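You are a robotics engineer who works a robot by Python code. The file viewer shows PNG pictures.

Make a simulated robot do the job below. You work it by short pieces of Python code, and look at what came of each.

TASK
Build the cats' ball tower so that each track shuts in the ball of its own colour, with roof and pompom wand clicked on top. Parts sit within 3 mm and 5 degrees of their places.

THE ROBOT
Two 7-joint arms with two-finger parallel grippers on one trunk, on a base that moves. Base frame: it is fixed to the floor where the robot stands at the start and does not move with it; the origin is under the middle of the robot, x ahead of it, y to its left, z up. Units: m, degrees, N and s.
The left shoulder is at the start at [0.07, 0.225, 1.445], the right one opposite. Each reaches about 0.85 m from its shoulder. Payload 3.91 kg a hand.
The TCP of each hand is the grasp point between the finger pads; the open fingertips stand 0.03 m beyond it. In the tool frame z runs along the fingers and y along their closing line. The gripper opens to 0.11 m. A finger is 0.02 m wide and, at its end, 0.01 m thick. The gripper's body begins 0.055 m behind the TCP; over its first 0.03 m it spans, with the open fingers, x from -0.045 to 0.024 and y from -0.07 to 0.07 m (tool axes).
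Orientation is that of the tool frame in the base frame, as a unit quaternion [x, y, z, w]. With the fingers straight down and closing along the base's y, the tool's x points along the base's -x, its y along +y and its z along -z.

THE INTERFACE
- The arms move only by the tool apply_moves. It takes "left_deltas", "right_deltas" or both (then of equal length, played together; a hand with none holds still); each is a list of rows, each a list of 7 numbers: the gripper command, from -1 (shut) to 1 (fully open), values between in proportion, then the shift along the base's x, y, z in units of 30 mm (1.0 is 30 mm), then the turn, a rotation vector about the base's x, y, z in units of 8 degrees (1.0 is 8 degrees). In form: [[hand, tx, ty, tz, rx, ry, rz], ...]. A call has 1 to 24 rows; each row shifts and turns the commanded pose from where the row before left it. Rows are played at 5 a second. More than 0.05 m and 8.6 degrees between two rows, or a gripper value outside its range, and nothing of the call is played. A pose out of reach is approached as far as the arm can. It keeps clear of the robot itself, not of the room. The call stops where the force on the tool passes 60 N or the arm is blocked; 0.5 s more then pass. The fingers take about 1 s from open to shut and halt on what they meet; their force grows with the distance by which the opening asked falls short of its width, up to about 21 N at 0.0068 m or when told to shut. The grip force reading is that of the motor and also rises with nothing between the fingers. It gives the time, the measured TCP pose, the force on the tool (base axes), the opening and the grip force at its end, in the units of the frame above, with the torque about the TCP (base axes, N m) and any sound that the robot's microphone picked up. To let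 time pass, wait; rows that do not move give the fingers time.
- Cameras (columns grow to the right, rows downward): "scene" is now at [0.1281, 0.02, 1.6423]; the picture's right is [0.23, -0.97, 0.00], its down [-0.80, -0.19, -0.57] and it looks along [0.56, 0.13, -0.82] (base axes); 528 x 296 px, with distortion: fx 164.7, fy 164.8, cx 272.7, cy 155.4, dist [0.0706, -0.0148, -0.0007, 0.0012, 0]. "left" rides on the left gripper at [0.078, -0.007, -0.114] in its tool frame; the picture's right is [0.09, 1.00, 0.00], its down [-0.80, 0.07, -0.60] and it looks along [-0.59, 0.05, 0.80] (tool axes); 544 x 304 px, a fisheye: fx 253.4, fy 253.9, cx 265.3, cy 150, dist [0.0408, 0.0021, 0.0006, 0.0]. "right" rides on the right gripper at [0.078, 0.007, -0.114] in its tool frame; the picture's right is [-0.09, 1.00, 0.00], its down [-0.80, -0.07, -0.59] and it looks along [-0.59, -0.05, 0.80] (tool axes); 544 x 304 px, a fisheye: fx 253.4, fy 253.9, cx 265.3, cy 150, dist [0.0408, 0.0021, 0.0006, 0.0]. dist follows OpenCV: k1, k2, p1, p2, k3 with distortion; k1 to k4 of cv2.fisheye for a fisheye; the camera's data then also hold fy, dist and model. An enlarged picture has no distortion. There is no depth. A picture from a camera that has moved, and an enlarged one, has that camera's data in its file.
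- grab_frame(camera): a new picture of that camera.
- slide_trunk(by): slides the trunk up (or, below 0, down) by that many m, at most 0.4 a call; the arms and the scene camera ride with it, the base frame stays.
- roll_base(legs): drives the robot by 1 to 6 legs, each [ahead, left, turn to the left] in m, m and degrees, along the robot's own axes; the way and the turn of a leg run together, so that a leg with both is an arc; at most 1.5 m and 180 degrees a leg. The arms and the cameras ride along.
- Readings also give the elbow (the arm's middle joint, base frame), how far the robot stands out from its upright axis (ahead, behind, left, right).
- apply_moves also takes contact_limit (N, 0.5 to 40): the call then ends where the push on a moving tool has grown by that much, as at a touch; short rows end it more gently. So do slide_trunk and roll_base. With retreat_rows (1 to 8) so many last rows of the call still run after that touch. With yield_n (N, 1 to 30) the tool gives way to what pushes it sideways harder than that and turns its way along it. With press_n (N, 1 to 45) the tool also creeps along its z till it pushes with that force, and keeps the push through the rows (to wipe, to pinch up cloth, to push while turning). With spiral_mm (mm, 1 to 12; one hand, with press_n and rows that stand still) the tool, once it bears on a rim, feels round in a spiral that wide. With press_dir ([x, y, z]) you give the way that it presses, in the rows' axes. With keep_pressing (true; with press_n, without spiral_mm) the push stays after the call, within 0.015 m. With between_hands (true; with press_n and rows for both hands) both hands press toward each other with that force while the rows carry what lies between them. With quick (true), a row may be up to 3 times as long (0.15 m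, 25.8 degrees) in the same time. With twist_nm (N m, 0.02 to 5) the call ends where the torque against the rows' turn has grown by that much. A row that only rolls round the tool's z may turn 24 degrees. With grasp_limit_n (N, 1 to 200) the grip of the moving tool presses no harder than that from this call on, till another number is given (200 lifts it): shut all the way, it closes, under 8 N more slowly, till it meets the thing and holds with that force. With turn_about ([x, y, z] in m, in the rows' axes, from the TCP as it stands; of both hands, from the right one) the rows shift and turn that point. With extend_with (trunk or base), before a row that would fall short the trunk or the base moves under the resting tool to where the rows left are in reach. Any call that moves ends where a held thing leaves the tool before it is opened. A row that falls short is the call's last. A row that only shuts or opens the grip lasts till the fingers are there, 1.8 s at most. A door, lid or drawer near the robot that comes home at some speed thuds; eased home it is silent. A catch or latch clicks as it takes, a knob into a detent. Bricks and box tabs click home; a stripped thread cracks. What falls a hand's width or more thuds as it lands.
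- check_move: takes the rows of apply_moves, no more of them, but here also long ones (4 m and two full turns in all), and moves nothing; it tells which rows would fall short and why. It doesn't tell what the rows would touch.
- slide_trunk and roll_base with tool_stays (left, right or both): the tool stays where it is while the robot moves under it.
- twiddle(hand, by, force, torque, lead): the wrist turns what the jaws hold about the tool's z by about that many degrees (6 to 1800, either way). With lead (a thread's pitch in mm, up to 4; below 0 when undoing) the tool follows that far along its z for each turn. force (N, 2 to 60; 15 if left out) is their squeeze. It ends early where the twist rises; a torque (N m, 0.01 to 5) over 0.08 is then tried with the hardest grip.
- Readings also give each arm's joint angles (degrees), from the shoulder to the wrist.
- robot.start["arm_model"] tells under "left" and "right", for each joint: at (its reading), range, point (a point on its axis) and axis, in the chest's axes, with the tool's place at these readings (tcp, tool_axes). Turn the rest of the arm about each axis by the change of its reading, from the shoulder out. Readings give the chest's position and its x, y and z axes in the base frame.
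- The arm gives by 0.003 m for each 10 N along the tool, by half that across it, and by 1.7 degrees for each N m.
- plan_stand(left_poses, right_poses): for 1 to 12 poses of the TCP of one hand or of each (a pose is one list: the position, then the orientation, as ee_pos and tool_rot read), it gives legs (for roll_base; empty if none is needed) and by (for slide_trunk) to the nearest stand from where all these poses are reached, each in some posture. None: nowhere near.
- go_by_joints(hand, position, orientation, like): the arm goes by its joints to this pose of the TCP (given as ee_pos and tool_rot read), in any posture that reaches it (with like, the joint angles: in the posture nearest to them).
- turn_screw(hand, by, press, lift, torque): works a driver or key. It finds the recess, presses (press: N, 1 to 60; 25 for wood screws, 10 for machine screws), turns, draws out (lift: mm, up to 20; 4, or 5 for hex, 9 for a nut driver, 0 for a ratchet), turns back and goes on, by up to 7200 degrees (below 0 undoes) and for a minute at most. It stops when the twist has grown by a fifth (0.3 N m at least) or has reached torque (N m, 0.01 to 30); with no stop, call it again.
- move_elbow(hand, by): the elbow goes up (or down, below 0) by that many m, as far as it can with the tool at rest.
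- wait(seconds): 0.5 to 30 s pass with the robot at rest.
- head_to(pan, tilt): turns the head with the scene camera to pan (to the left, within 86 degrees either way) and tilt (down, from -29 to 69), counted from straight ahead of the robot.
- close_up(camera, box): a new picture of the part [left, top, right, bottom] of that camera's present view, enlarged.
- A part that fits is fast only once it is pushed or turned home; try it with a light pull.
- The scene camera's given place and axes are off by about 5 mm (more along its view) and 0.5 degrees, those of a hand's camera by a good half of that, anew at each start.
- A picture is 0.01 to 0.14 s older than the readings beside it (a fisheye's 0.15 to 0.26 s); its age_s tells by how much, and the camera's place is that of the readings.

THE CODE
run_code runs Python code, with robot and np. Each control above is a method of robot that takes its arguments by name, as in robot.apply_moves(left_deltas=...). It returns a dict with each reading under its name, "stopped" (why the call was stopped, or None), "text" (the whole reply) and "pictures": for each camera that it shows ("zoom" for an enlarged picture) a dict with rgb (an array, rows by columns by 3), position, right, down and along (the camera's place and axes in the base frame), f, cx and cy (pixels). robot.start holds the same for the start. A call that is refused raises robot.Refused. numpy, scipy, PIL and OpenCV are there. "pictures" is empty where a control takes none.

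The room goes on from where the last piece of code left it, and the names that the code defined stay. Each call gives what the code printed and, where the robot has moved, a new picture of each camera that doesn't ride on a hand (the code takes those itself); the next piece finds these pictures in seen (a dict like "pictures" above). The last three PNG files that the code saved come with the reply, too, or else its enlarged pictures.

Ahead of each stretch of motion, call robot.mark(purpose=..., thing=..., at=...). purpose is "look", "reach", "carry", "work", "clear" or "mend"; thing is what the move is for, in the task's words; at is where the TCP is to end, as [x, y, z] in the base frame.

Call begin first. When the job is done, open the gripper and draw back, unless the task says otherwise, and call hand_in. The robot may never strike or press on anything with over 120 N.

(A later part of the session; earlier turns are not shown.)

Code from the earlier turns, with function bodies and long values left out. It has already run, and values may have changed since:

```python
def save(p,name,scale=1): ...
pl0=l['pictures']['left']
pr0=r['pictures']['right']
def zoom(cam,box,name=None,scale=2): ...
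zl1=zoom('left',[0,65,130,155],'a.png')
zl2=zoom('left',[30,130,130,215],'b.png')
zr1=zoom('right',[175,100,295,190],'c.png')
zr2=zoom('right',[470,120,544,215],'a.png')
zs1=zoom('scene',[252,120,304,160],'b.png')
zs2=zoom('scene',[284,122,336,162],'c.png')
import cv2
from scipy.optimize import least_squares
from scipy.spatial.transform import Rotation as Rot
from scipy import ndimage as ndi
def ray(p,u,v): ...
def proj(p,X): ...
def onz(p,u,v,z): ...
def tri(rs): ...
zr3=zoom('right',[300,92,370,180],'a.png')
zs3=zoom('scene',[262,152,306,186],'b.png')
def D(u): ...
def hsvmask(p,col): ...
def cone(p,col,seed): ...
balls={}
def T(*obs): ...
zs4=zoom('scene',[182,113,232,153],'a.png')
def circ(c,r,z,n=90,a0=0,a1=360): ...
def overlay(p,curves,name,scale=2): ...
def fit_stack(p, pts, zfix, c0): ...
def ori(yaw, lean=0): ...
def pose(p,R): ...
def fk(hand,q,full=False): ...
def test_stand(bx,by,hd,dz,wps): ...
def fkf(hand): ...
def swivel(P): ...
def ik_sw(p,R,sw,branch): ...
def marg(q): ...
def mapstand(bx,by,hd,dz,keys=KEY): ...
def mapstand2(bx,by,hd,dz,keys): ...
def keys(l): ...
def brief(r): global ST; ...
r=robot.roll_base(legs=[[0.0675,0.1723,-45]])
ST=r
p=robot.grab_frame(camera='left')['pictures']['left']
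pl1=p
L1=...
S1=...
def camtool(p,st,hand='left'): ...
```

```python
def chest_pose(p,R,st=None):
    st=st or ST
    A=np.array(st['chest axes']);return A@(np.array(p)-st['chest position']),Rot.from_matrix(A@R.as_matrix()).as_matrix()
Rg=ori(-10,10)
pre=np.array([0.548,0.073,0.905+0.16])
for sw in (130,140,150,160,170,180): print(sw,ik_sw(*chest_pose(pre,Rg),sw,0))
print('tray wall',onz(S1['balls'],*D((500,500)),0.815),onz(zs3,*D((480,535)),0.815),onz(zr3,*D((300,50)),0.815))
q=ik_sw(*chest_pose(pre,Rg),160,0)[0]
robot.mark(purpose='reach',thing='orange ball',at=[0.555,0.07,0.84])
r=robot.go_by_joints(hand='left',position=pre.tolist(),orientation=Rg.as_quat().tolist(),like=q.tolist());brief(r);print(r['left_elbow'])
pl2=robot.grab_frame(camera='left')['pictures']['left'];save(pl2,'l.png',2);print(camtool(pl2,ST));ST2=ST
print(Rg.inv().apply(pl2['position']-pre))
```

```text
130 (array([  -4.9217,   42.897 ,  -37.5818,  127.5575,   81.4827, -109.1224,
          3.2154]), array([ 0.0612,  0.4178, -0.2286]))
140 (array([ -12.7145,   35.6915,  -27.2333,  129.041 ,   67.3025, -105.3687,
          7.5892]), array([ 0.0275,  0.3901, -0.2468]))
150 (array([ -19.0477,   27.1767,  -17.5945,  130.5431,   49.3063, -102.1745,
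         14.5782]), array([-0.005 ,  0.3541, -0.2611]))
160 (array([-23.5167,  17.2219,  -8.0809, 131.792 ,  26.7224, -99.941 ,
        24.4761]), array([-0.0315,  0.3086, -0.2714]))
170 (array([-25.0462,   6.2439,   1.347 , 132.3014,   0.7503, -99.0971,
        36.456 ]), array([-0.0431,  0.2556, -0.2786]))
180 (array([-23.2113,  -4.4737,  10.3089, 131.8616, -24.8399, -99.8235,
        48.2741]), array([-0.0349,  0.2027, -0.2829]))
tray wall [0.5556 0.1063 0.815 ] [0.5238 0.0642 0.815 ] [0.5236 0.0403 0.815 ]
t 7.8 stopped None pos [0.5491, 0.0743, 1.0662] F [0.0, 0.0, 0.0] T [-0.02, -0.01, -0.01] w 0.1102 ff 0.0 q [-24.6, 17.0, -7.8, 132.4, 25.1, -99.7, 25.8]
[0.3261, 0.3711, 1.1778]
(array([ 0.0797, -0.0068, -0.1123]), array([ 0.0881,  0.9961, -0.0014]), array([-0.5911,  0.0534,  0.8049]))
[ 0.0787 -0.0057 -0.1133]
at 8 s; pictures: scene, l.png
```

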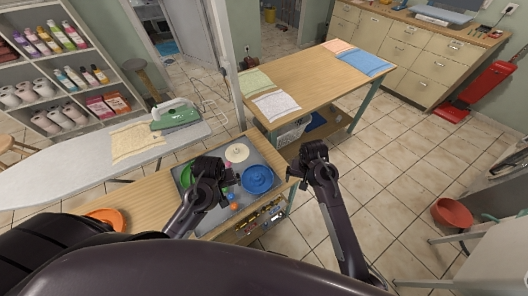

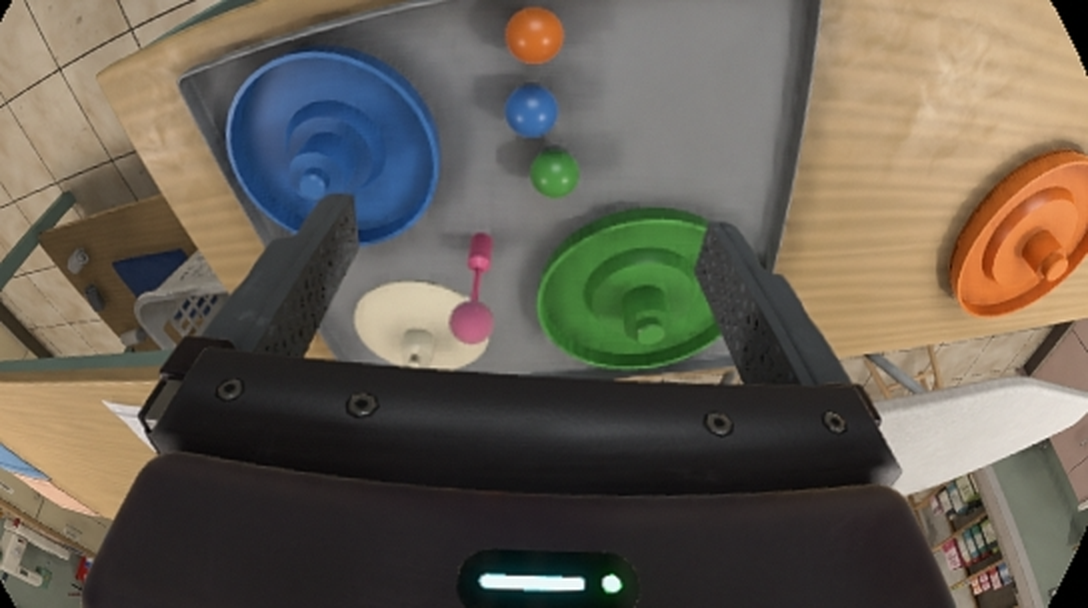

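```python
L2={'blue':zoom('left',[108,18,226,128],'a.png'),'green':zoom('left',[264,98,372,190],'b.png'),'balls':zoom('left',[225,0,315,104]),'wand':zoom('left',[172,110,256,192],'c.png'),'orange':zoom('left',[470,70,544,164])}
r=robot.slide_trunk(by=-0.16);brief(r);ST3=ST
pl3=robot.grab_frame(camera='left')['pictures']['left'];print(camtool(pl3,ST))
print(r['text'])
```

```text
t 10.2 stopped None pos [0.5489, 0.0744, 0.9058] F [-0.4, -0.3, 0.4] T [0.0, 0.03, -0.01] w 0.1102 ff 0.3 q [-24.5, 17.2, -7.8, 132.6, 25.4, -99.8, 25.7]
(array([ 0.0804, -0.006 , -0.1133]), array([0.0857, 0.9964, 0.0007]), array([-0.5916,  0.0504,  0.8047]))
clock: 10.2
left_ee_pos: [0.5489, 0.0744, 0.9058]
left_tool_rot: [0.086, 0.992, -0.006, 0.087]
left_contact_force: [-0.4, -0.3, 0.4]
left_wrist_torque: [0.0, 0.03, -0.01]
left_width: 0.1102
left_finger_force: 0.3
left_joint angles: [-24.5, 17.2, -7.8, 132.6, 25.4, -99.8, 25.7]
left_elbow: [0.3248, 0.3706, 1.014]
right_ee_pos: [0.4166, -0.2057, 0.8964]
right_tool_rot: [0.386, 0.923, 0.0, -0.001]
right_contact_force: [-0.6, 0.5, 0.5]
right_wrist_torque: [0.01, 0.01, 0.01]
right_width: 0.11
right_finger_force: 0.0
right_joint angles: [8.2, -5.1, -26.4, 98.8, -3.1, -108.4, 29.7]
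right_elbow: [0.0835, -0.0974, 0.9925]
trunk travel left (down, up): [-0.78, 0.16]
robot x, y, heading: [0.1267, 0.1339, -45.3]
stands out: [0.493, 0.265, 0.375, 0.283]
chest position: [0.1292, 0.128, 1.2854]
chest axes: [[0.7032, -0.711, -0.0024], [0.711, 0.7032, -0.001], [0.0024, -0.001, 1.0]]
head pan, tilt: [13.2, 54.8]
at 10 s; pictures: scene, a.png, b.png, c.png
```

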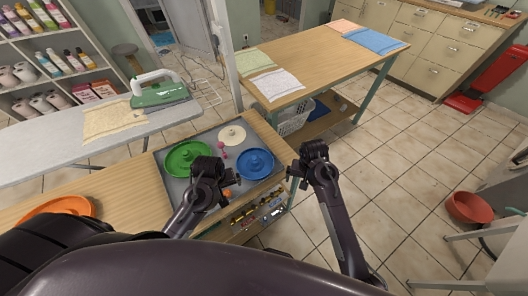

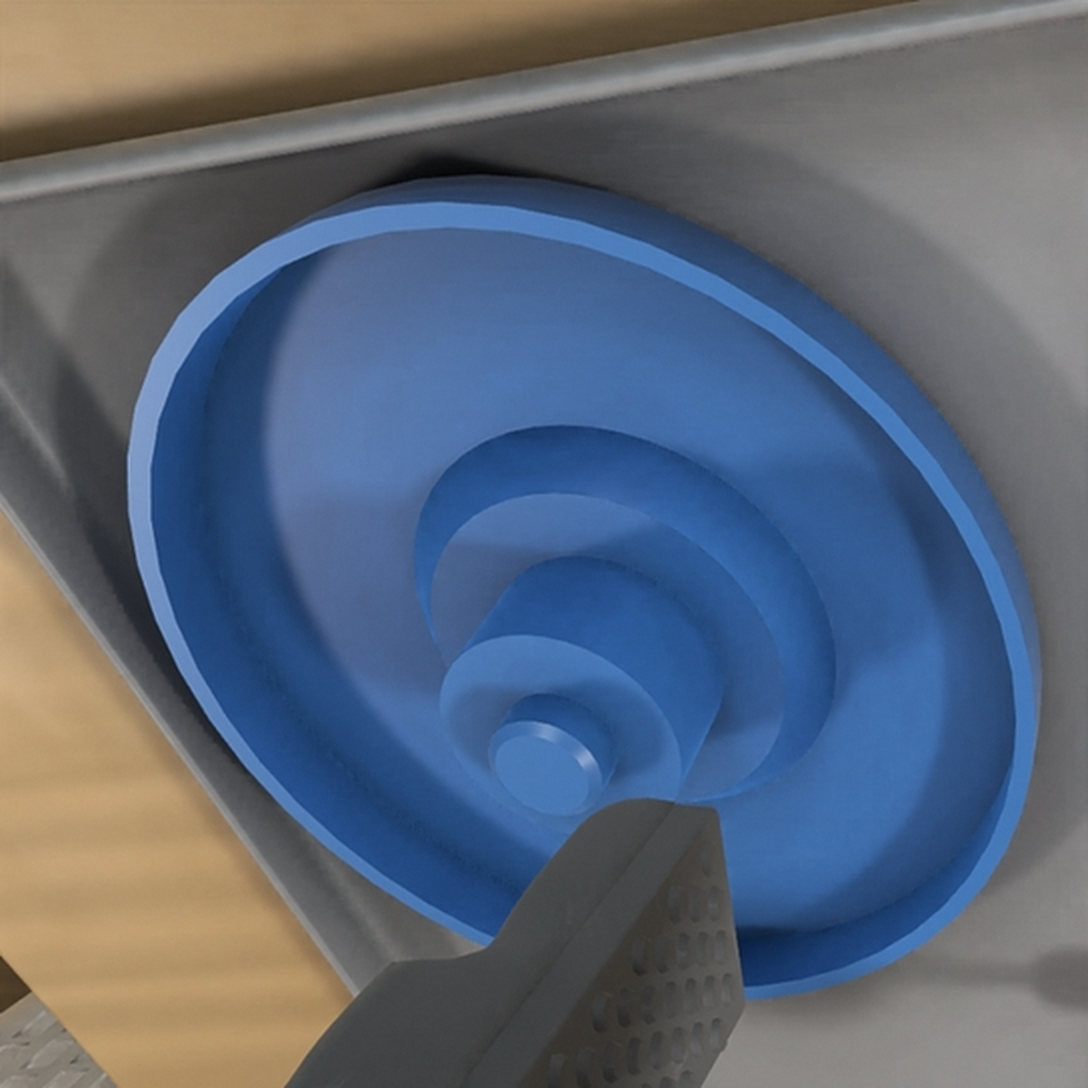

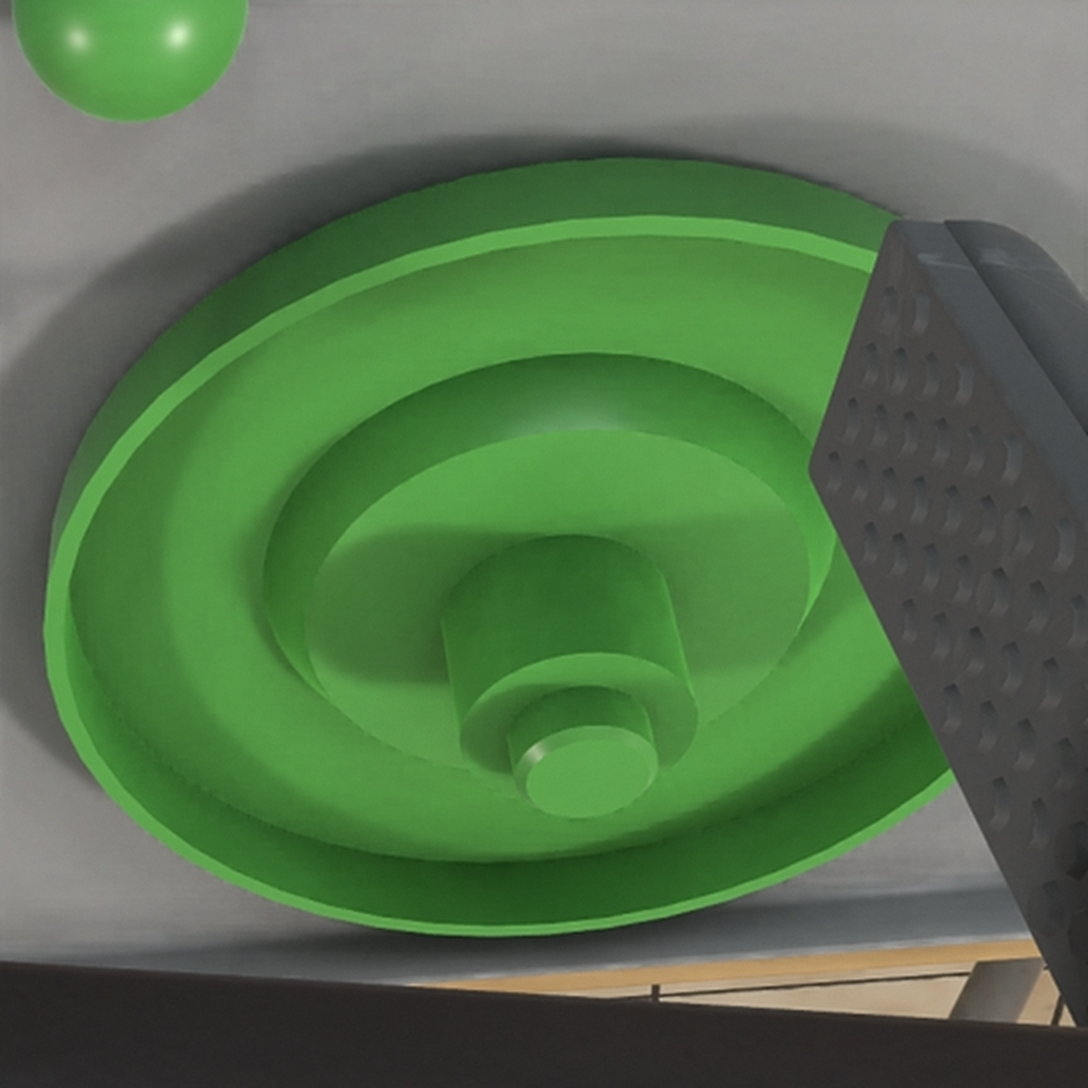

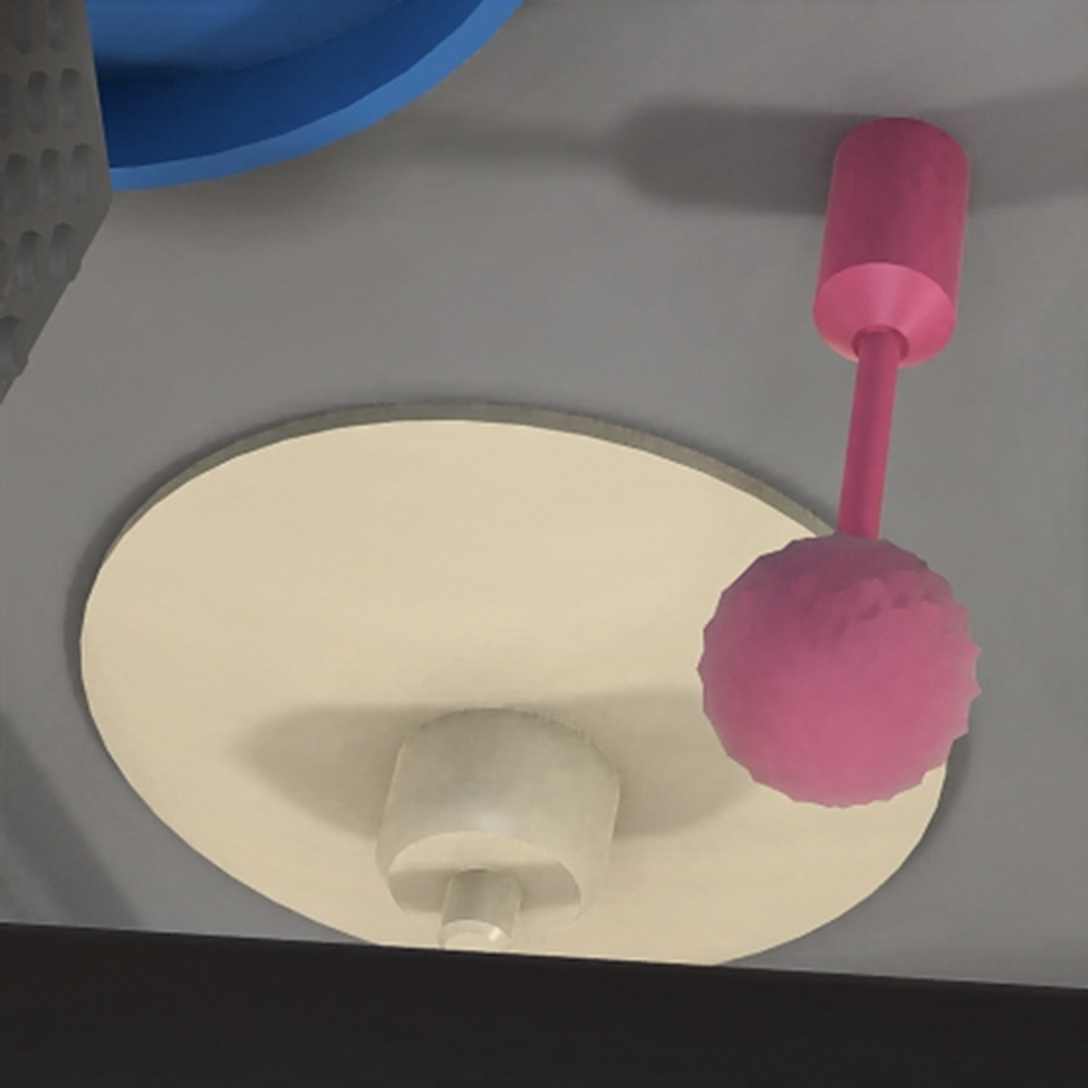

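```python
save(pl3,'l.png',2)
L3={'balls':zoom('left',[215,55,325,190],'a.png'),'blue':zoom('left',[40,100,180,200],'b.png')}
```

```text
at 10 s; pictures: l.png, a.png, b.png
```

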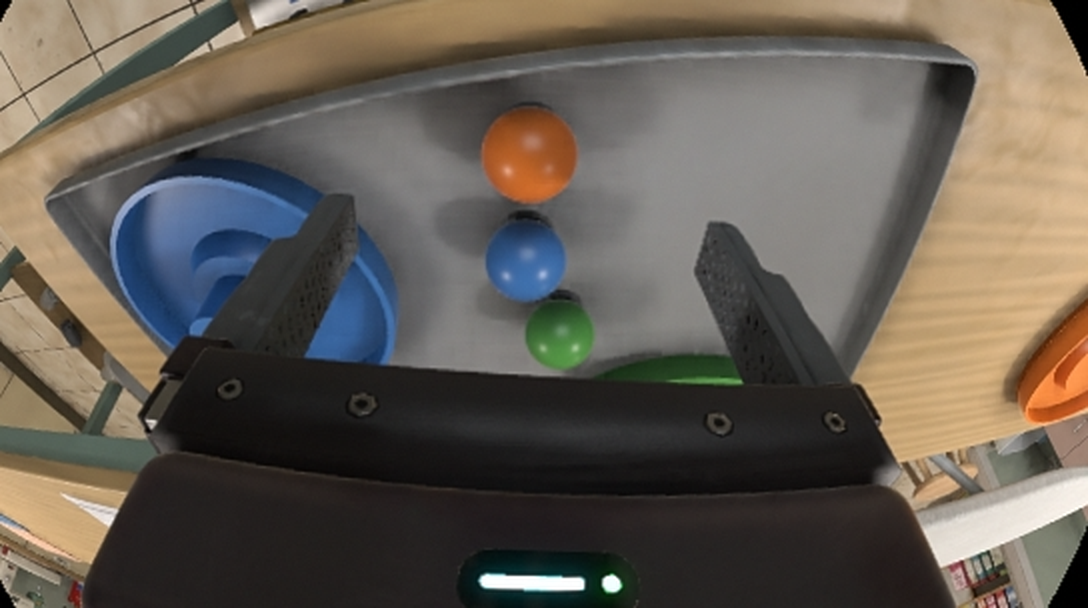

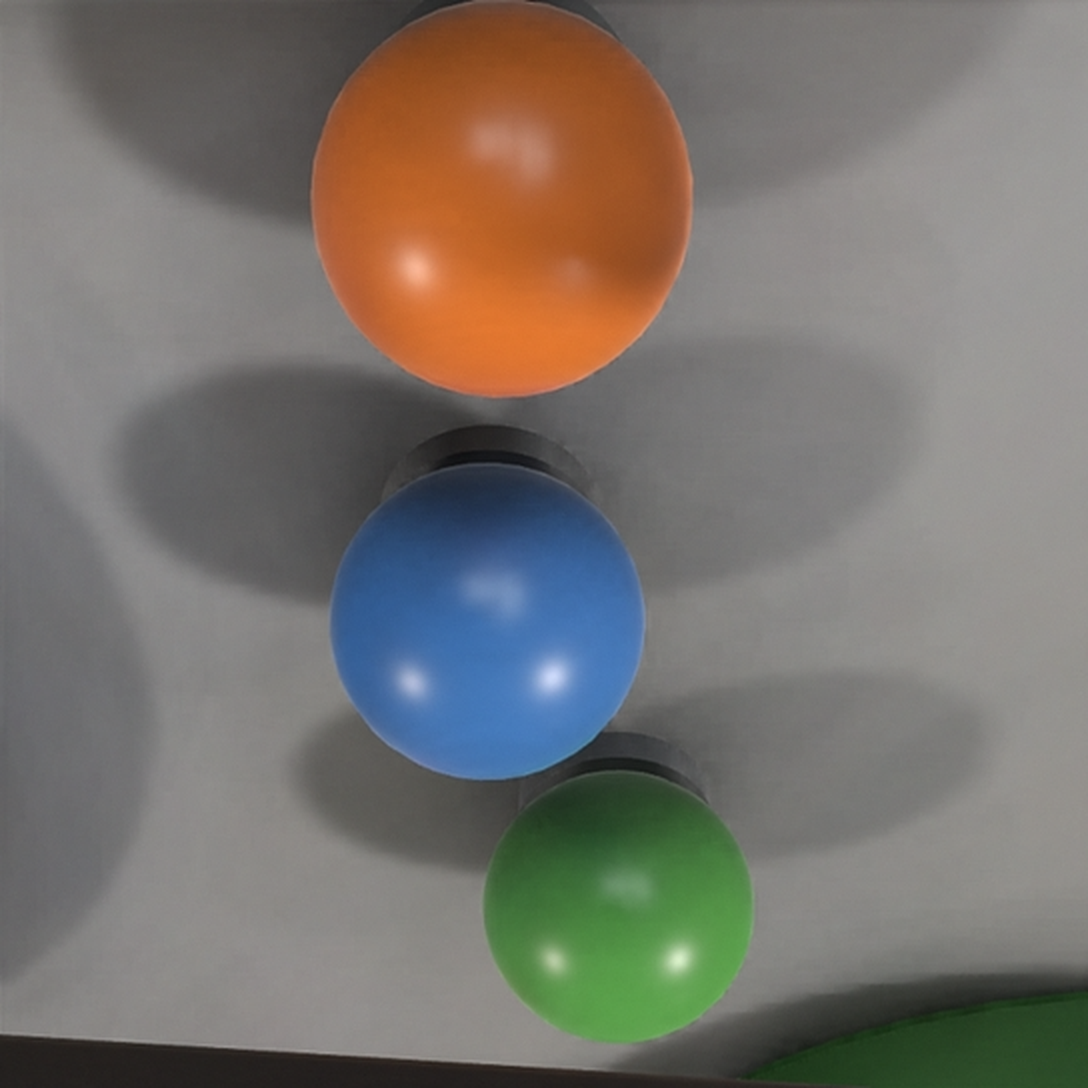

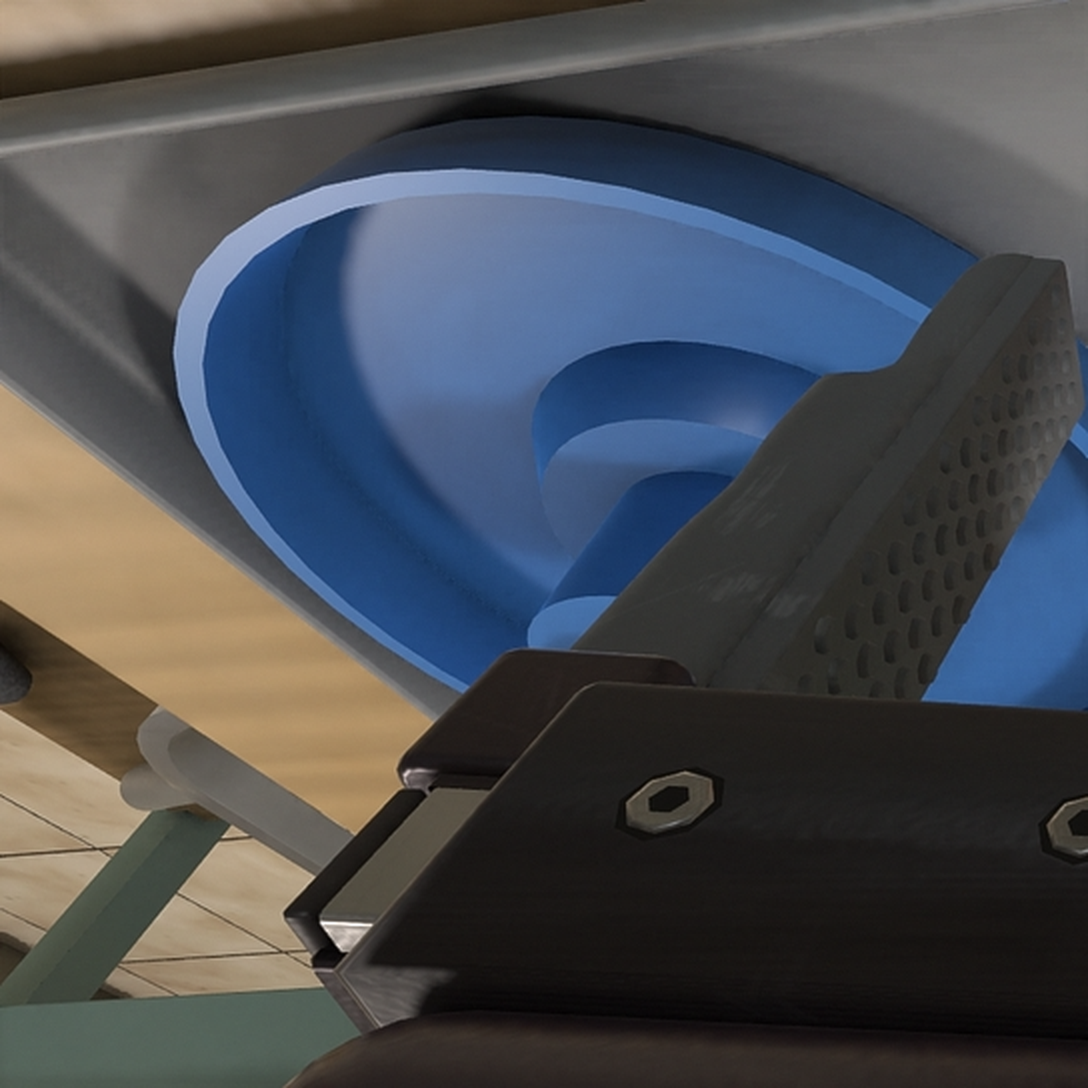

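```python
def Rc(p): return Rot.from_matrix(np.stack([p['right'],p['down'],p['along']],1)).as_matrix()
def cdir(p,uv):
    u,v=D(uv);d=np.array([(u-p['cx'])/p['f'],(v-p['cy'])/p['f'],1]);return d/np.linalg.norm(d)
VIEWS={'L0':pl0,'L1':pl1,'L2':pl2,'L3':pl3,'R0':pr0,'S0':zs1,'S1':S1['roof']}
OBS=[];ANG=[]
def addball(v,p,col):
    d,a=cone(p,col,proj(p,balls[col]));d=np.linalg.solve(np.stack([p['right'],p['down'],p['along']],1),d);OBS.append((v,col,d/np.linalg.norm(d)));ANG.append((v,col,a))
for col in balls:
    for v,p in (('L0',zl1),('L2',L2['balls']),('L3',L3['balls']),('R0',zr3),('S0',zs3),('S1',S1['balls'])): addball(v,p,col)
addball('L1',L1['gball'],'green')
for v,n,p,uv in [('L0','bpeg',zl1,(398,667)),('R0','bpeg',zr1,(537,793)),('L1','bpeg',L1['blue'],(516,708)),('L2','bpeg',L2['blue'],(542,775)),('S1','bpeg',S1['roof'],(816,511)),
 ('L1','gpeg',L1['green'],(547,599)),('L2','gpeg',L2['green'],(589,778)),('S0','gpeg',zs1,(517,226)),('S1','gpeg',S1['green'],(478,227)),
 ('L0','rpeg',zl2,(533,693)),('L1','rpeg',L1['roof'],(523,760)),('S0','rpeg',zs2,(608,240)),('S1','rpeg',S1['roof'],(508,114)),
 ('L0','pom',zl2,(528,575)),('L1','pom',L1['wand'],(538,703)),('L2','pom',L2['wand'],(839,670)),('S1','pom',S1['roof'],(397,356)),('S0','pom',zs1,(856,369))]:
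    OBS.append((v,n,cdir(p,uv)))
PT0=dict(balls,bpeg=[0.63,-0.1,0.862],gpeg=[0.816,0.151,0.862],rpeg=[0.86,-0.08,0.855],pom=[0.745,0.01,0.905])
def BA(sp=0.0007,sr=0.1,verbose=True):
    pn=list(PT0);vn=list(VIEWS);cams='LRS';RC={v:Rc(VIEWS[v]) for v in vn}
    def un(x): return x[:18].reshape(3,6),x[18:18+6*len(vn)].reshape(-1,6),x[18+6*len(vn):].reshape(-1,3)
    def cam(v,m,e):
        d=m[cams.index(v[0])]+e[vn.index(v)];return VIEWS[v]['position']+RC[v]@d[:3],RC[v]@Rot.from_rotvec(d[3:]).as_matrix()
    def f(x):
        m,e,P=un(x);C={v:cam(v,m,e) for v in vn};o=[]
        for v,n,d in OBS:
            q=C[v][1].T@(P[pn.index(n)]-C[v][0]);o+=list((q/np.linalg.norm(q)-d)/0.0006)
        o+=list((m/np.array([[.003]*3+[.005]*3]*2+[[.005]*3+[.009]*3])).ravel())
        o+=list((e/np.array([sp]*3+[np.radians(sr)]*3)).ravel());return o
    s=least_squares(f,np.r_[np.zeros(18+6*len(vn)),np.array([PT0[n] for n in pn]).ravel()],x_scale=0.001)
    m,e,P=un(s.x);sd=np.sqrt(np.diag(np.linalg.inv(s.jac.T@s.jac)))
    if verbose:
        print('chi2',2*s.cost,'obs',np.sum(s.fun[:3*len(OBS)]**2),'n',2*len(OBS)-3*len(pn));print('mount mm/mrad',np.round(m*1000,1));print('sd',np.round(sd[:6]*1000,1));print(np.round(e*1000,1))
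        for i,n in enumerate(pn): print(n,P[i],un(sd)[2][i]*1000)
        print([(v,round(2000*np.sin(a)*np.linalg.norm(P[pn.index(c)]-cam(v,m,e)[0]),2)) for v,c,a in ANG if v[0]=='L'])
    return m,dict(zip(vn,e)),dict(zip(pn,P))
MNT,EV,PT=BA()
_=BA(0.0001,0.01)
```

```text
chi2 34.07877396292628 obs 18.45062176431719 n 53
mount mm/mrad [[  1.4   1.    4.7   4.2  -4.9   1.7]
 [  2.9   2.4  -1.4  -1.8   3.5   2.7]
 [ -4.9  -1.5   1.7   0.6   0.7 -12.7]]
sd [1.6 1.8 1.7 2.8 2.4 2.5]
[[ 0.2 -0.7 -0.1  1.  -0.2 -0.4]
 [-0.1  0.3  0.5  0.3  0.2  0.3]
 [-0.1  0.1 -0.1 -0.1 -0.6  0. ]
 [ 0.1  0.4 -0.1 -0.7 -0.   0.2]
 [ 0.2  0.1 -0.1 -0.2  0.4  0.3]
 [-0.1 -0.2 -0.1  1.5 -0.3 -0.2]
 [ 0.   0.2  0.1 -1.5  0.3 -0.3]]
orange [0.5548 0.0742 0.8265] [1.3884 1.5107 2.3964]
blue [0.6103 0.0672 0.8263] [1.4455 1.5512 2.3965]
green [0.6649 0.0801 0.8261] [1.4989 1.6292 2.4171]
bpeg [ 0.6313 -0.096   0.8652] [1.4671 1.4252 2.5097]
gpeg [0.8184 0.1589 0.8644] [1.7414 1.9501 2.6053]
rpeg [ 0.8601 -0.0777  0.8555] [1.9406 1.8717 2.7466]
pom [0.7436 0.0092 0.9031] [1.5457 1.6103 2.384 ]
[('L0', np.float64(37.14)), ('L2', np.float64(37.26)), ('L3', np.float64(37.14)), ('L0', np.float64(37.84)), ('L2', np.float64(37.47)), ('L3', np.float64(37.38)), ('L0', np.float64(36.77)), ('L2', np.float64(36.97)), ('L3', np.float64(36.99)), ('L1', np.float64(37.19))]
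chi2 76.90792112768972 obs 49.42985753772769 n 53
mount mm/mrad [[  1.6   1.9   5.8   7.8  -5.9   2.2]
 [  3.6   2.9  -0.2  -0.9   3.2   1.3]
 [ -8.7  -0.2   2.1   1.9   4.2 -18.9]]
sd [0.6 1.6 1.3 1.5 1.2 1.1]
[[ 0.  -0.1 -0.   0.1 -0.   0.1]
 [ 0.   0.1  0.  -0.1  0.  -0. ]
 [-0.1 -0.  -0.   0.  -0.1 -0.1]
 [ 0.1  0.  -0.  -0.   0.   0. ]
 [ 0.   0.  -0.  -0.   0.   0. ]
 [-0.  -0.1  0.   0.2 -0.   0. ]
 [ 0.   0.1 -0.  -0.2  0.  -0. ]]
orange [0.555  0.0741 0.826 ] [0.5042 0.631  2.0699]
blue [0.6103 0.0671 0.8257] [0.5392 0.6816 2.0571]
green [0.6646 0.08   0.8255] [0.4828 0.7413 2.0372]
bpeg [ 0.6311 -0.0955  0.8654] [0.4775 0.5991 2.0919]
gpeg [0.8185 0.159  0.863 ] [0.5548 0.9973 2.1704]
rpeg [ 0.8593 -0.077   0.8557] [0.7586 0.9812 2.1706]
pom [0.7433 0.0094 0.9027] [0.4678 0.7727 2.0327]
[('L0', np.float64(37.14)), ('L2', np.float64(37.25)), ('L3', np.float64(37.06)), ('L0', np.float64(37.83)), ('L2', np.float64(37.46)), ('L3', np.float64(37.29)), ('L0', np.float64(36.74)), ('L2', np.float64(36.92)), ('L3', np.float64(36.86)), ('L1', np.float64(37.24))]
at 10 s; pictures: none, as the robot has not moved
```

```python
rt=np.array([0.0885,0.9961,0]);al=np.array([-0.5927,0.0527,0.8037]);RCT=Rot.from_matrix(np.stack([rt,np.cross(al,rt),al],1)).as_matrix()
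fo=[(L2['green'],(891,220),(0.01,0.0551,0.03)),(L2['green'],(807,469),(-0.01,0.0551,0.03)),(L2['blue'],(719,807),(0.01,-0.0551,0.03)),(L2['blue'],(747,1003),(-0.01,-0.0551,0.03))]
for dr in (np.zeros(3),MNT[0,3:]):
    Rm=RCT@Rot.from_rotvec(dr).as_matrix()
    print(tri([(np.array(X),Rm@cdir(p,uv)) for p,uv,X in fo]))
    c=np.array([0.078,-0.007,-0.114])+(RCT@MNT[0,:3] if dr.any() else 0);print('cam',c)
    for p,uv,X in fo:
        d=Rm@cdir(p,uv);print('   ',c+d*(0.03-c[2])/d[2])
```

```text
(array([ 0.0756, -0.0071, -0.1075]), [0.26065394074073933, 0.5725068842655889, 0.6347662914443648, 0.36113816076183985])
cam [ 0.078 -0.007 -0.114]
    [0.009  0.0582 0.03  ]
    [-0.011   0.0583  0.03  ]
    [ 0.0086 -0.0574  0.03  ]
    [-0.0112 -0.0573  0.03  ]
(array([ 0.0751, -0.0063, -0.1078]), [0.40633120520850413, 0.4742615249581736, 0.5175830576930498, 0.486747787295281])
cam [ 0.0745 -0.0052 -0.1108]
    [0.0076 0.0575 0.03  ]
    [-0.0118  0.0575  0.03  ]
    [ 0.0075 -0.0552  0.03  ]
    [-0.0118 -0.0552  0.03  ]
at 10 s; pictures: none, as the robot has not moved
```

```python
from scipy.interpolate import BSpline
from scipy.spatial.transform import Slerp
RCM=RCT@Rot.from_rotvec(MNT[0,3:]).as_matrix();CT=np.array([0.076,-0.0064,-0.109])
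def cc(p,k=0):
    R=Rc(p);q=dict(p);q['position']=p['position']+R@MNT[k,:3];R=R@Rot.from_rotvec(MNT[k,3:]).as_matrix()
    q['right'],q['down'],q['along']=R.T;return q
def camtcp(q):
    R=Rc(q)@RCM.T;return q['position']-R@CT,Rot.from_matrix(R)
CMD={'p':np.array([0.548,0.073,0.905]),'R':Rg,'g':1.0}
def G(w): return w/0.11*2-1
def plan(ctrl,R=None,g=None,n=None,gspan=(0,0.7),rspan=(0,1),step=0.03):
    P=np.array([CMD['p']]+[np.array(c,float) for c in ctrl]);R=CMD['R'] if R is None else R;g=CMD['g'] if g is None else g
    k=min(2,len(P)-1);kn=np.r_[[0]*k,np.linspace(0,1,len(P)-k+1),[1]*k]
    X=BSpline(kn,P,k)(np.linspace(0,1,600));s=np.r_[0,np.cumsum(np.linalg.norm(np.diff(X,axis=0),axis=1))]
    ang=np.degrees((R*CMD['R'].inv()).magnitude())
    n=n or int(min(24,max(2,np.ceil(s[-1]/step)+2,np.ceil(ang/5/(rspan[1]-rspan[0])))))
    t=(np.arange(n)+0.5)/n;v=np.minimum(1,np.minimum(t,1-t)/0.22);u=np.cumsum(v)/v.sum()
    sl=Slerp([0,1],Rot.concatenate([CMD['R'],R]));rows=[];p0=CMD['p'];Rp=CMD['R'];pts=[]
    for a in u:
        p=np.array([np.interp(a*s[-1],s,X[:,i]) for i in range(3)]);Ri=sl(float(np.clip((a-rspan[0])/(rspan[1]-rspan[0]),0,1)))
        gi=CMD['g']+(g-CMD['g'])*np.clip((a-gspan[0])/(gspan[1]-gspan[0]),0,1)
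        rows.append([float(x) for x in [gi]+list((p-p0)/0.03)+list((Ri*Rp.inv()).as_rotvec(degrees=True)/8)]);p0=p;Rp=Ri;pts.append(p)
    return rows,{'p':P[-1],'R':R,'g':g},np.array(pts)
KNOWN=('clock','left_','right_','trunk','robot x','stands','chest','head')
def extra(r):
    for l in r['text'].splitlines():
        if not l.startswith(KNOWN): print('  >>',l)
def go(ctrl,R=None,g=None,n=None,gspan=(0,0.7),rspan=(0,1),step=0.03,**kw):
    rows,end,_=plan(ctrl,R,g,n,gspan,rspan,step)
    c=robot.check_move(left_deltas=rows)['text']
    if 'would fall short' in c: raise RuntimeError(c)
    r=robot.apply_moves(left_deltas=rows,**kw);brief(r);extra(r)
    if r['stopped']: CMD.update(p=np.array(r['left_ee_pos']),g=end['g'])
    else: CMD.update(end)
    print('  read-cmd mm',np.round((r['left_ee_pos']-CMD['p'])*1000,1),'deg',np.round((Rot.from_quat(r['left_tool_rot'])*CMD['R'].inv()).as_rotvec(degrees=True),2))
    return r
def grip(g,**kw):
    r=robot.apply_moves(left_deltas=[[g,0,0,0,0,0,0]],**kw);CMD['g']=g;brief(r);extra(r);return r
def look(name='l.png'):
    p=robot.grab_frame(camera='left')['pictures']['left'];save(p,name,2);return p
print(camtcp(cc(pl3))[0])
tg=PT['orange']-0.02*Rg.apply([0,0,1]);print(tg)
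print(robot.check_move(left_deltas=plan([tg],g=G(0.06))[0])['text'])
robot.mark(purpose='reach',thing='orange ball',at=tg.tolist())
go([tg],g=G(0.06),n=6)
grip(-1,grasp_limit_n=10)
p=look()
```

```text
[0.548  0.0764 0.9066]
[0.5514 0.0748 0.8462]
every row is in reach
t 11.8 stopped None pos [0.5509, 0.0734, 0.8467] F [0.3, -0.9, 0.1] T [0.0, -0.02, 0.0] w 0.06 ff 0.0 q [-26.5, 11.4, -6.7, 124.0, 25.5, -89.1, 21.3]
  >> left joints allow a turn about the tool's z of: [260.0, -180.0]
  read-cmd mm [-0.5 -1.4  0.5] deg [ 0.18 -0.04 -0.01]
t 13.8 stopped None pos [0.551, 0.0732, 0.8466] F [-0.1, 0.2, -0.2] T [0.0, -0.02, -0.01] w 0.0368 ff 10.5 q [-26.5, 10.8, -6.3, 124.0, 25.4, -89.2, 20.8]
  >> left joints allow a turn about the tool's z of: [260.0, -180.0]
at 14 s; pictures: scene, l.png
```

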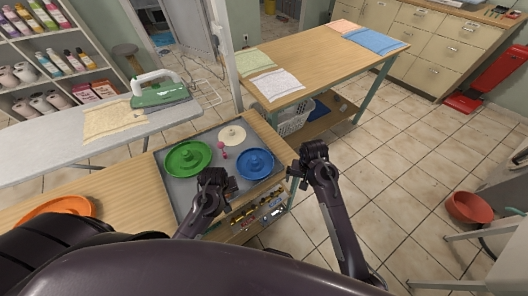

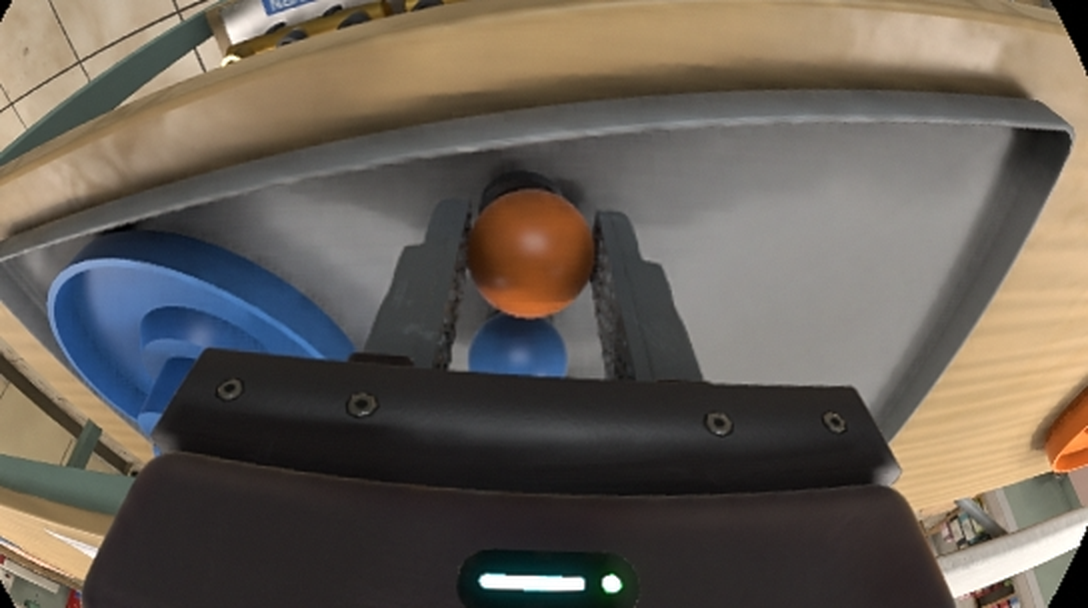

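```python
zb_=zoom('left',[222,85,310,170]);q=cc(zb_);tp,Rt=camtcp(q)
d,a=cone(q,'orange',(272,272));print('ball in tool',Rt.inv().apply(q['position']+d*0.0187/np.sin(a)-tp),'tcp',tp)
print(onz(cc(zr2,1),*D((765,654)),0.868),onz(cc(zs4,2),*D((455,213)),0.868))
TWR=np.array([0.756,0.633]);Rp=ori(38,22);h=np.array([np.cos(np.radians(38)),np.sin(np.radians(38))])
pl=np.r_[TWR-0.096*h,0.832]-0.02*Rp.apply([0,0,1]);print(pl)
robot.mark(purpose='carry',thing='orange ball',at=pl.tolist())
r=robot.head_to(pan=62,tilt=35)
ab=pl+np.r_[-0.02*h,0.065]
go([CMD['p']+[0,0,0.06],[0.62,0.33,0.925],ab],R=Rp)
p=look()
```

```text
ball in tool [-0.0019 -0.0001  0.0206] tcp [0.5507 0.0776 0.847 ]
[0.7568 0.6381 0.868 ] [0.7591 0.6369 0.868 ]
[0.6744 0.5693 0.8505]
t 19.6 stopped None pos [0.6569, 0.5585, 0.9148] F [-0.1, 0.1, -0.9] T [-0.01, 0.0, -0.01] w 0.0368 ff 10.2 q [2.2, 6.5, 84.9, 104.7, 42.0, -89.1, -44.2]
  >> left joints allow a turn about the tool's z of: [230.0, -250.0]
  read-cmd mm [-1.8  1.5 -0.7] deg [-0.21 -0.   -0.24]
at 20 s; pictures: scene, l.png
```

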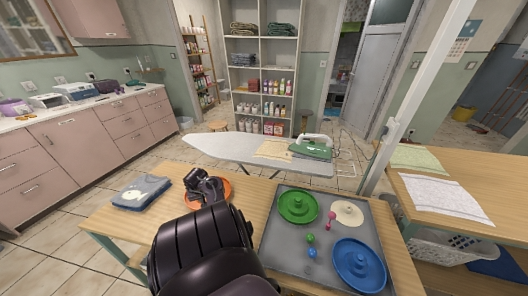

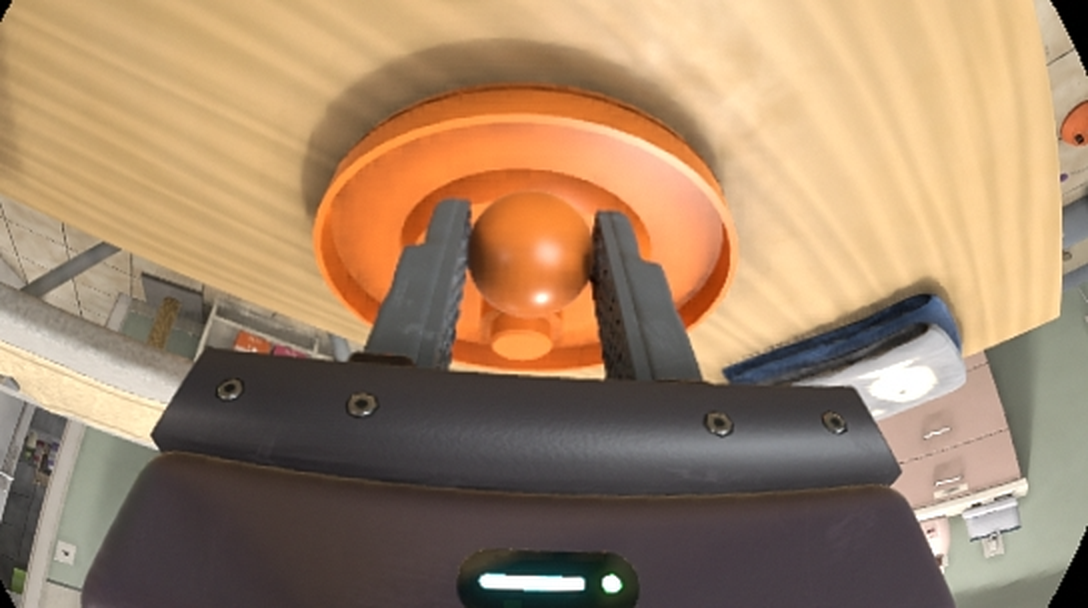

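```python
ST4=ST;CMD4=dict(CMD)
L4={'all':zoom('left',[150,35,375,195],'a.png'),'peg':zoom('left',[225,140,300,200],'b.png'),'l':zoom('left',[150,45,255,165]),'r':zoom('left',[270,45,375,175])}
def viewc(p,v):
    k='LRS'.index(v[0]);d=MNT[k]+EV[v];R=Rc(p);q=dict(p);q['position']=p['position']+R@d[:3];R=R@Rot.from_rotvec(d[3:]).as_matrix();q['right'],q['down'],q['along']=R.T;return q
def track_model(R,rp,dz=0):
    return {'rimo':[R,0.022+dz],'rimi':[R-0.0035,0.022+dz],'cb':[R-0.046,0.004+dz],'ct':[R-0.054,0.0165+dz],'hb':[0.023,0.0165+dz],'ht':[0.023,0.048+dz],'pt':[rp-0.002,0.060+dz],'bot':[R-0.002,0.0]}
def height(M,r):
    if 'rimo' in M:
        return np.interp(r,[0,M['pt'][0],M['pt'][0]+.002,M['pt'][0]+.0021,M['ht'][0],M['ht'][0]+1e-4,M['ct'][0],M['cb'][0],M['rimi'][0]-1e-4,M['rimi'][0],M['rimo'][0],M['rimo'][0]+1e-4],
          [M['pt'][1],M['pt'][1],M['pt'][1]-.002,M['ht'][1],M['ht'][1],M['ct'][1],M['ct'][1],M['cb'][1],M['cb'][1],M['rimo'][1],M['rimo'][1],-1])
    return np.interp(r,*M['_prof'])
def visible(q,X,M,c,Ra,w,ball):
    d=q['position']-X;L=np.linalg.norm(d,axis=1);t=np.linspace(0.003,0.26,200)
    P=X[:,None]+d[:,None]/L[:,None,None]*np.minimum(t[None,:],L[:,None])[...,None]
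    Q=(P-c)@Ra;r=np.hypot(Q[...,0],Q[...,1]);hit=(Q[...,2]<np.minimum(height(M,r+0.0012),height(M,np.abs(r-0.0005)))-0.0005)&(Q[...,2]>0)
    if w is not None:
        tp,Rt=camtcp(q);Q=(P-tp)@Rt.as_matrix();ay=np.abs(Q[...,1])-w/2
        hit|=(np.abs(Q[...,0])<0.0125)&(ay>-0.002)&(ay<np.where(Q[...,2]>0.008,0.013,0.02))&(Q[...,2]<0.032)&(Q[...,2]>-0.06)
        hit|=(Q[...,0]<0.027)&(Q[...,0]>-0.05)&(np.abs(Q[...,1])<0.075)&(Q[...,2]<-0.053)
        if ball: hit|=np.linalg.norm(Q-[-0.001,0,0.02],axis=-1)<0.021
    return ~hit.any(1)
def edges(q,X,X2,win):
    if '_lab' not in q: q['_lab']=cv2.GaussianBlur(cv2.cvtColor(q['rgb'].astype(np.float32)/255,cv2.COLOR_RGB2LAB),(0,0),0.7)
    im=q['_lab'];u=proj(q,X);t=proj(q,X2)-u;t/=np.linalg.norm(t,axis=1,keepdims=True)+1e-12;n=np.stack([-t[:,1],t[:,0]],1)
    s=np.arange(-win-1,win+1.01,0.25);V=0
    for k in (-1.5,0,1.5):
        P=u[:,None]+n[:,None]*s[None,:,None]+t[:,None]*k
        V=V+np.stack([ndi.map_coordinates(im[...,c],[P[...,1],P[...,0]],order=1,mode='nearest') for c in range(3)],-1)/3
    g=np.linalg.norm((V[:,8:]-V[:,:-8])*[1,.5,.5],axis=-1);s=s[4:-4];g=ndi.gaussian_filter1d(g,1.5,axis=1)
    pk=np.zeros_like(g,bool);pk[:,1:-1]=(g[:,1:-1]>=g[:,:-2])&(g[:,1:-1]>g[:,2:])
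    sc=np.minimum(g,8)*pk*np.exp(-0.5*(s/(0.7*win))**2);i=sc.argmax(1);ar=np.arange(len(i))
    ok=(sc[ar,i]>0)&(g[ar,i]>1.3)&(u[:,0]>3)&(u[:,1]>3)&(u[:,0]<im.shape[1]-4)&(u[:,1]<im.shape[0]-4)&((X-q['position'])@q['along']>0.01)
    return u+n*s[i][:,None],n,ok
def fitrev(qs,M,c0,tilt=(0,0),free=(),freetilt=True,w=None,ball=False,wins=(10,6,4,2.5,2),use=None,out=None,fixz=False):
    M={k:(list(v)) for k,v in M.items()};use=use or [k for k in M if k[0]!='_']
    x=np.r_[c0,tilt,[M[k][j] for k,j in free]];x00=x.copy()
    def un(x):
        m={k:list(v) for k,v in M.items()}
        for (k,j),v in zip(free,x[5:]): m[k][j]=v
        return m,x[:3],Rot.from_rotvec([x[3],x[4],0]).as_matrix()
    def pts(m,c,Ra,k,th): return c+np.stack([m[k][0]*np.cos(th),m[k][0]*np.sin(th),np.full(len(th),m[k][1])],1)@Ra.T
    for win in wins:
        m,c,Ra=un(x);E=[]
        for q in qs:
            for k in use:
                th=np.linspace(0,2*np.pi,int(np.clip(m[k][0]*2400,48,220)),endpoint=False);X=pts(m,c,Ra,k,th)
                e,n,ok=edges(q,X,pts(m,c,Ra,k,th+1e-3),win);ok&=visible(q,X,m,c,Ra,w,ball)
                if ok.any(): E.append((q,k,th[ok],e[ok],n[ok]))
        def f(x):
            m,c,Ra=un(x)
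            return np.concatenate([np.sum((proj(q,pts(m,c,Ra,k,th))-e)*n,1) for q,k,th,e,n in E]+[(x[5:]-x00[5:])*100])
        idx=[i for i in range(len(x)) if not((i in(3,4) and not freetilt) or (i==2 and fixz))]
        def g(y): z=x.copy();z[idx]=y;return f(z)
        s=least_squares(g,x[idx],loss='cauchy',f_scale=max(0.5,win/4),x_scale=0.001);x[idx]=s.x
    m,c,Ra=un(x)
    print('c',c,'tilt deg',np.degrees(x[3:5]),'n',len(s.fun),'med px %.2f'%np.median(np.abs(s.fun)))
    if free: print({k:np.round(np.array(v)*1000,1).tolist() for k,v in m.items() if k[0]!='_'})
    if out:
        for q,o in zip(qs,out):
            C=[]
            for k in use:
                X=pts(m,c,Ra,k,np.linspace(0,2*np.pi,int(np.clip(m[k][0]*2400,36,220))));X=X[visible(q,X,m,c,Ra,w,ball)]
                if len(X): C.append(X)
            overlay(q,C,o)
    return m,c.copy(),x[3:5].copy()
FR=[('rimo',0),('rimi',0)]+[(k,j) for k in ('cb','ct','hb','ht','pt') for j in (0,1)]+[('bot',1)]
MG,cG,_=fitrev([viewc(L2['green'],'L2'),viewc(L1['green'],'L1')],track_model(0.105,0.0145),PT['gpeg']-[0,0,0.059],free=FR,w=0.11,out=['c.png'])
MB,cB,_=fitrev([viewc(L2['blue'],'L2'),viewc(L1['blue'],'L1')],track_model(0.09,0.011),PT['bpeg']-[0,0,0.059],free=FR,w=0.11)
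```

```text
c [0.8188 0.1585 0.8035] tilt deg [-0.035   0.1748] n 1514 med px 0.21
{'rimo': [104.9, 22.0], 'rimi': [100.8, 22.0], 'cb': [58.9, 4.0], 'ct': [51.0, 16.9], 'hb': [23.0, 16.9], 'ht': [23.0, 48.8], 'pt': [13.7, 59.0], 'bot': [103.0, 2.5]}
c [ 0.6315 -0.0964  0.8038] tilt deg [-0.0536 -0.0348] n 1362 med px 0.24
{'rimo': [89.9, 22.0], 'rimi': [85.8, 22.0], 'cb': [43.9, 4.0], 'ct': [35.9, 17.0], 'hb': [23.0, 17.0], 'ht': [23.0, 49.0], 'pt': [8.7, 61.2], 'bot': [88.0, 1.7]}
at 20 s; pictures: a.png, b.png, c.png
```

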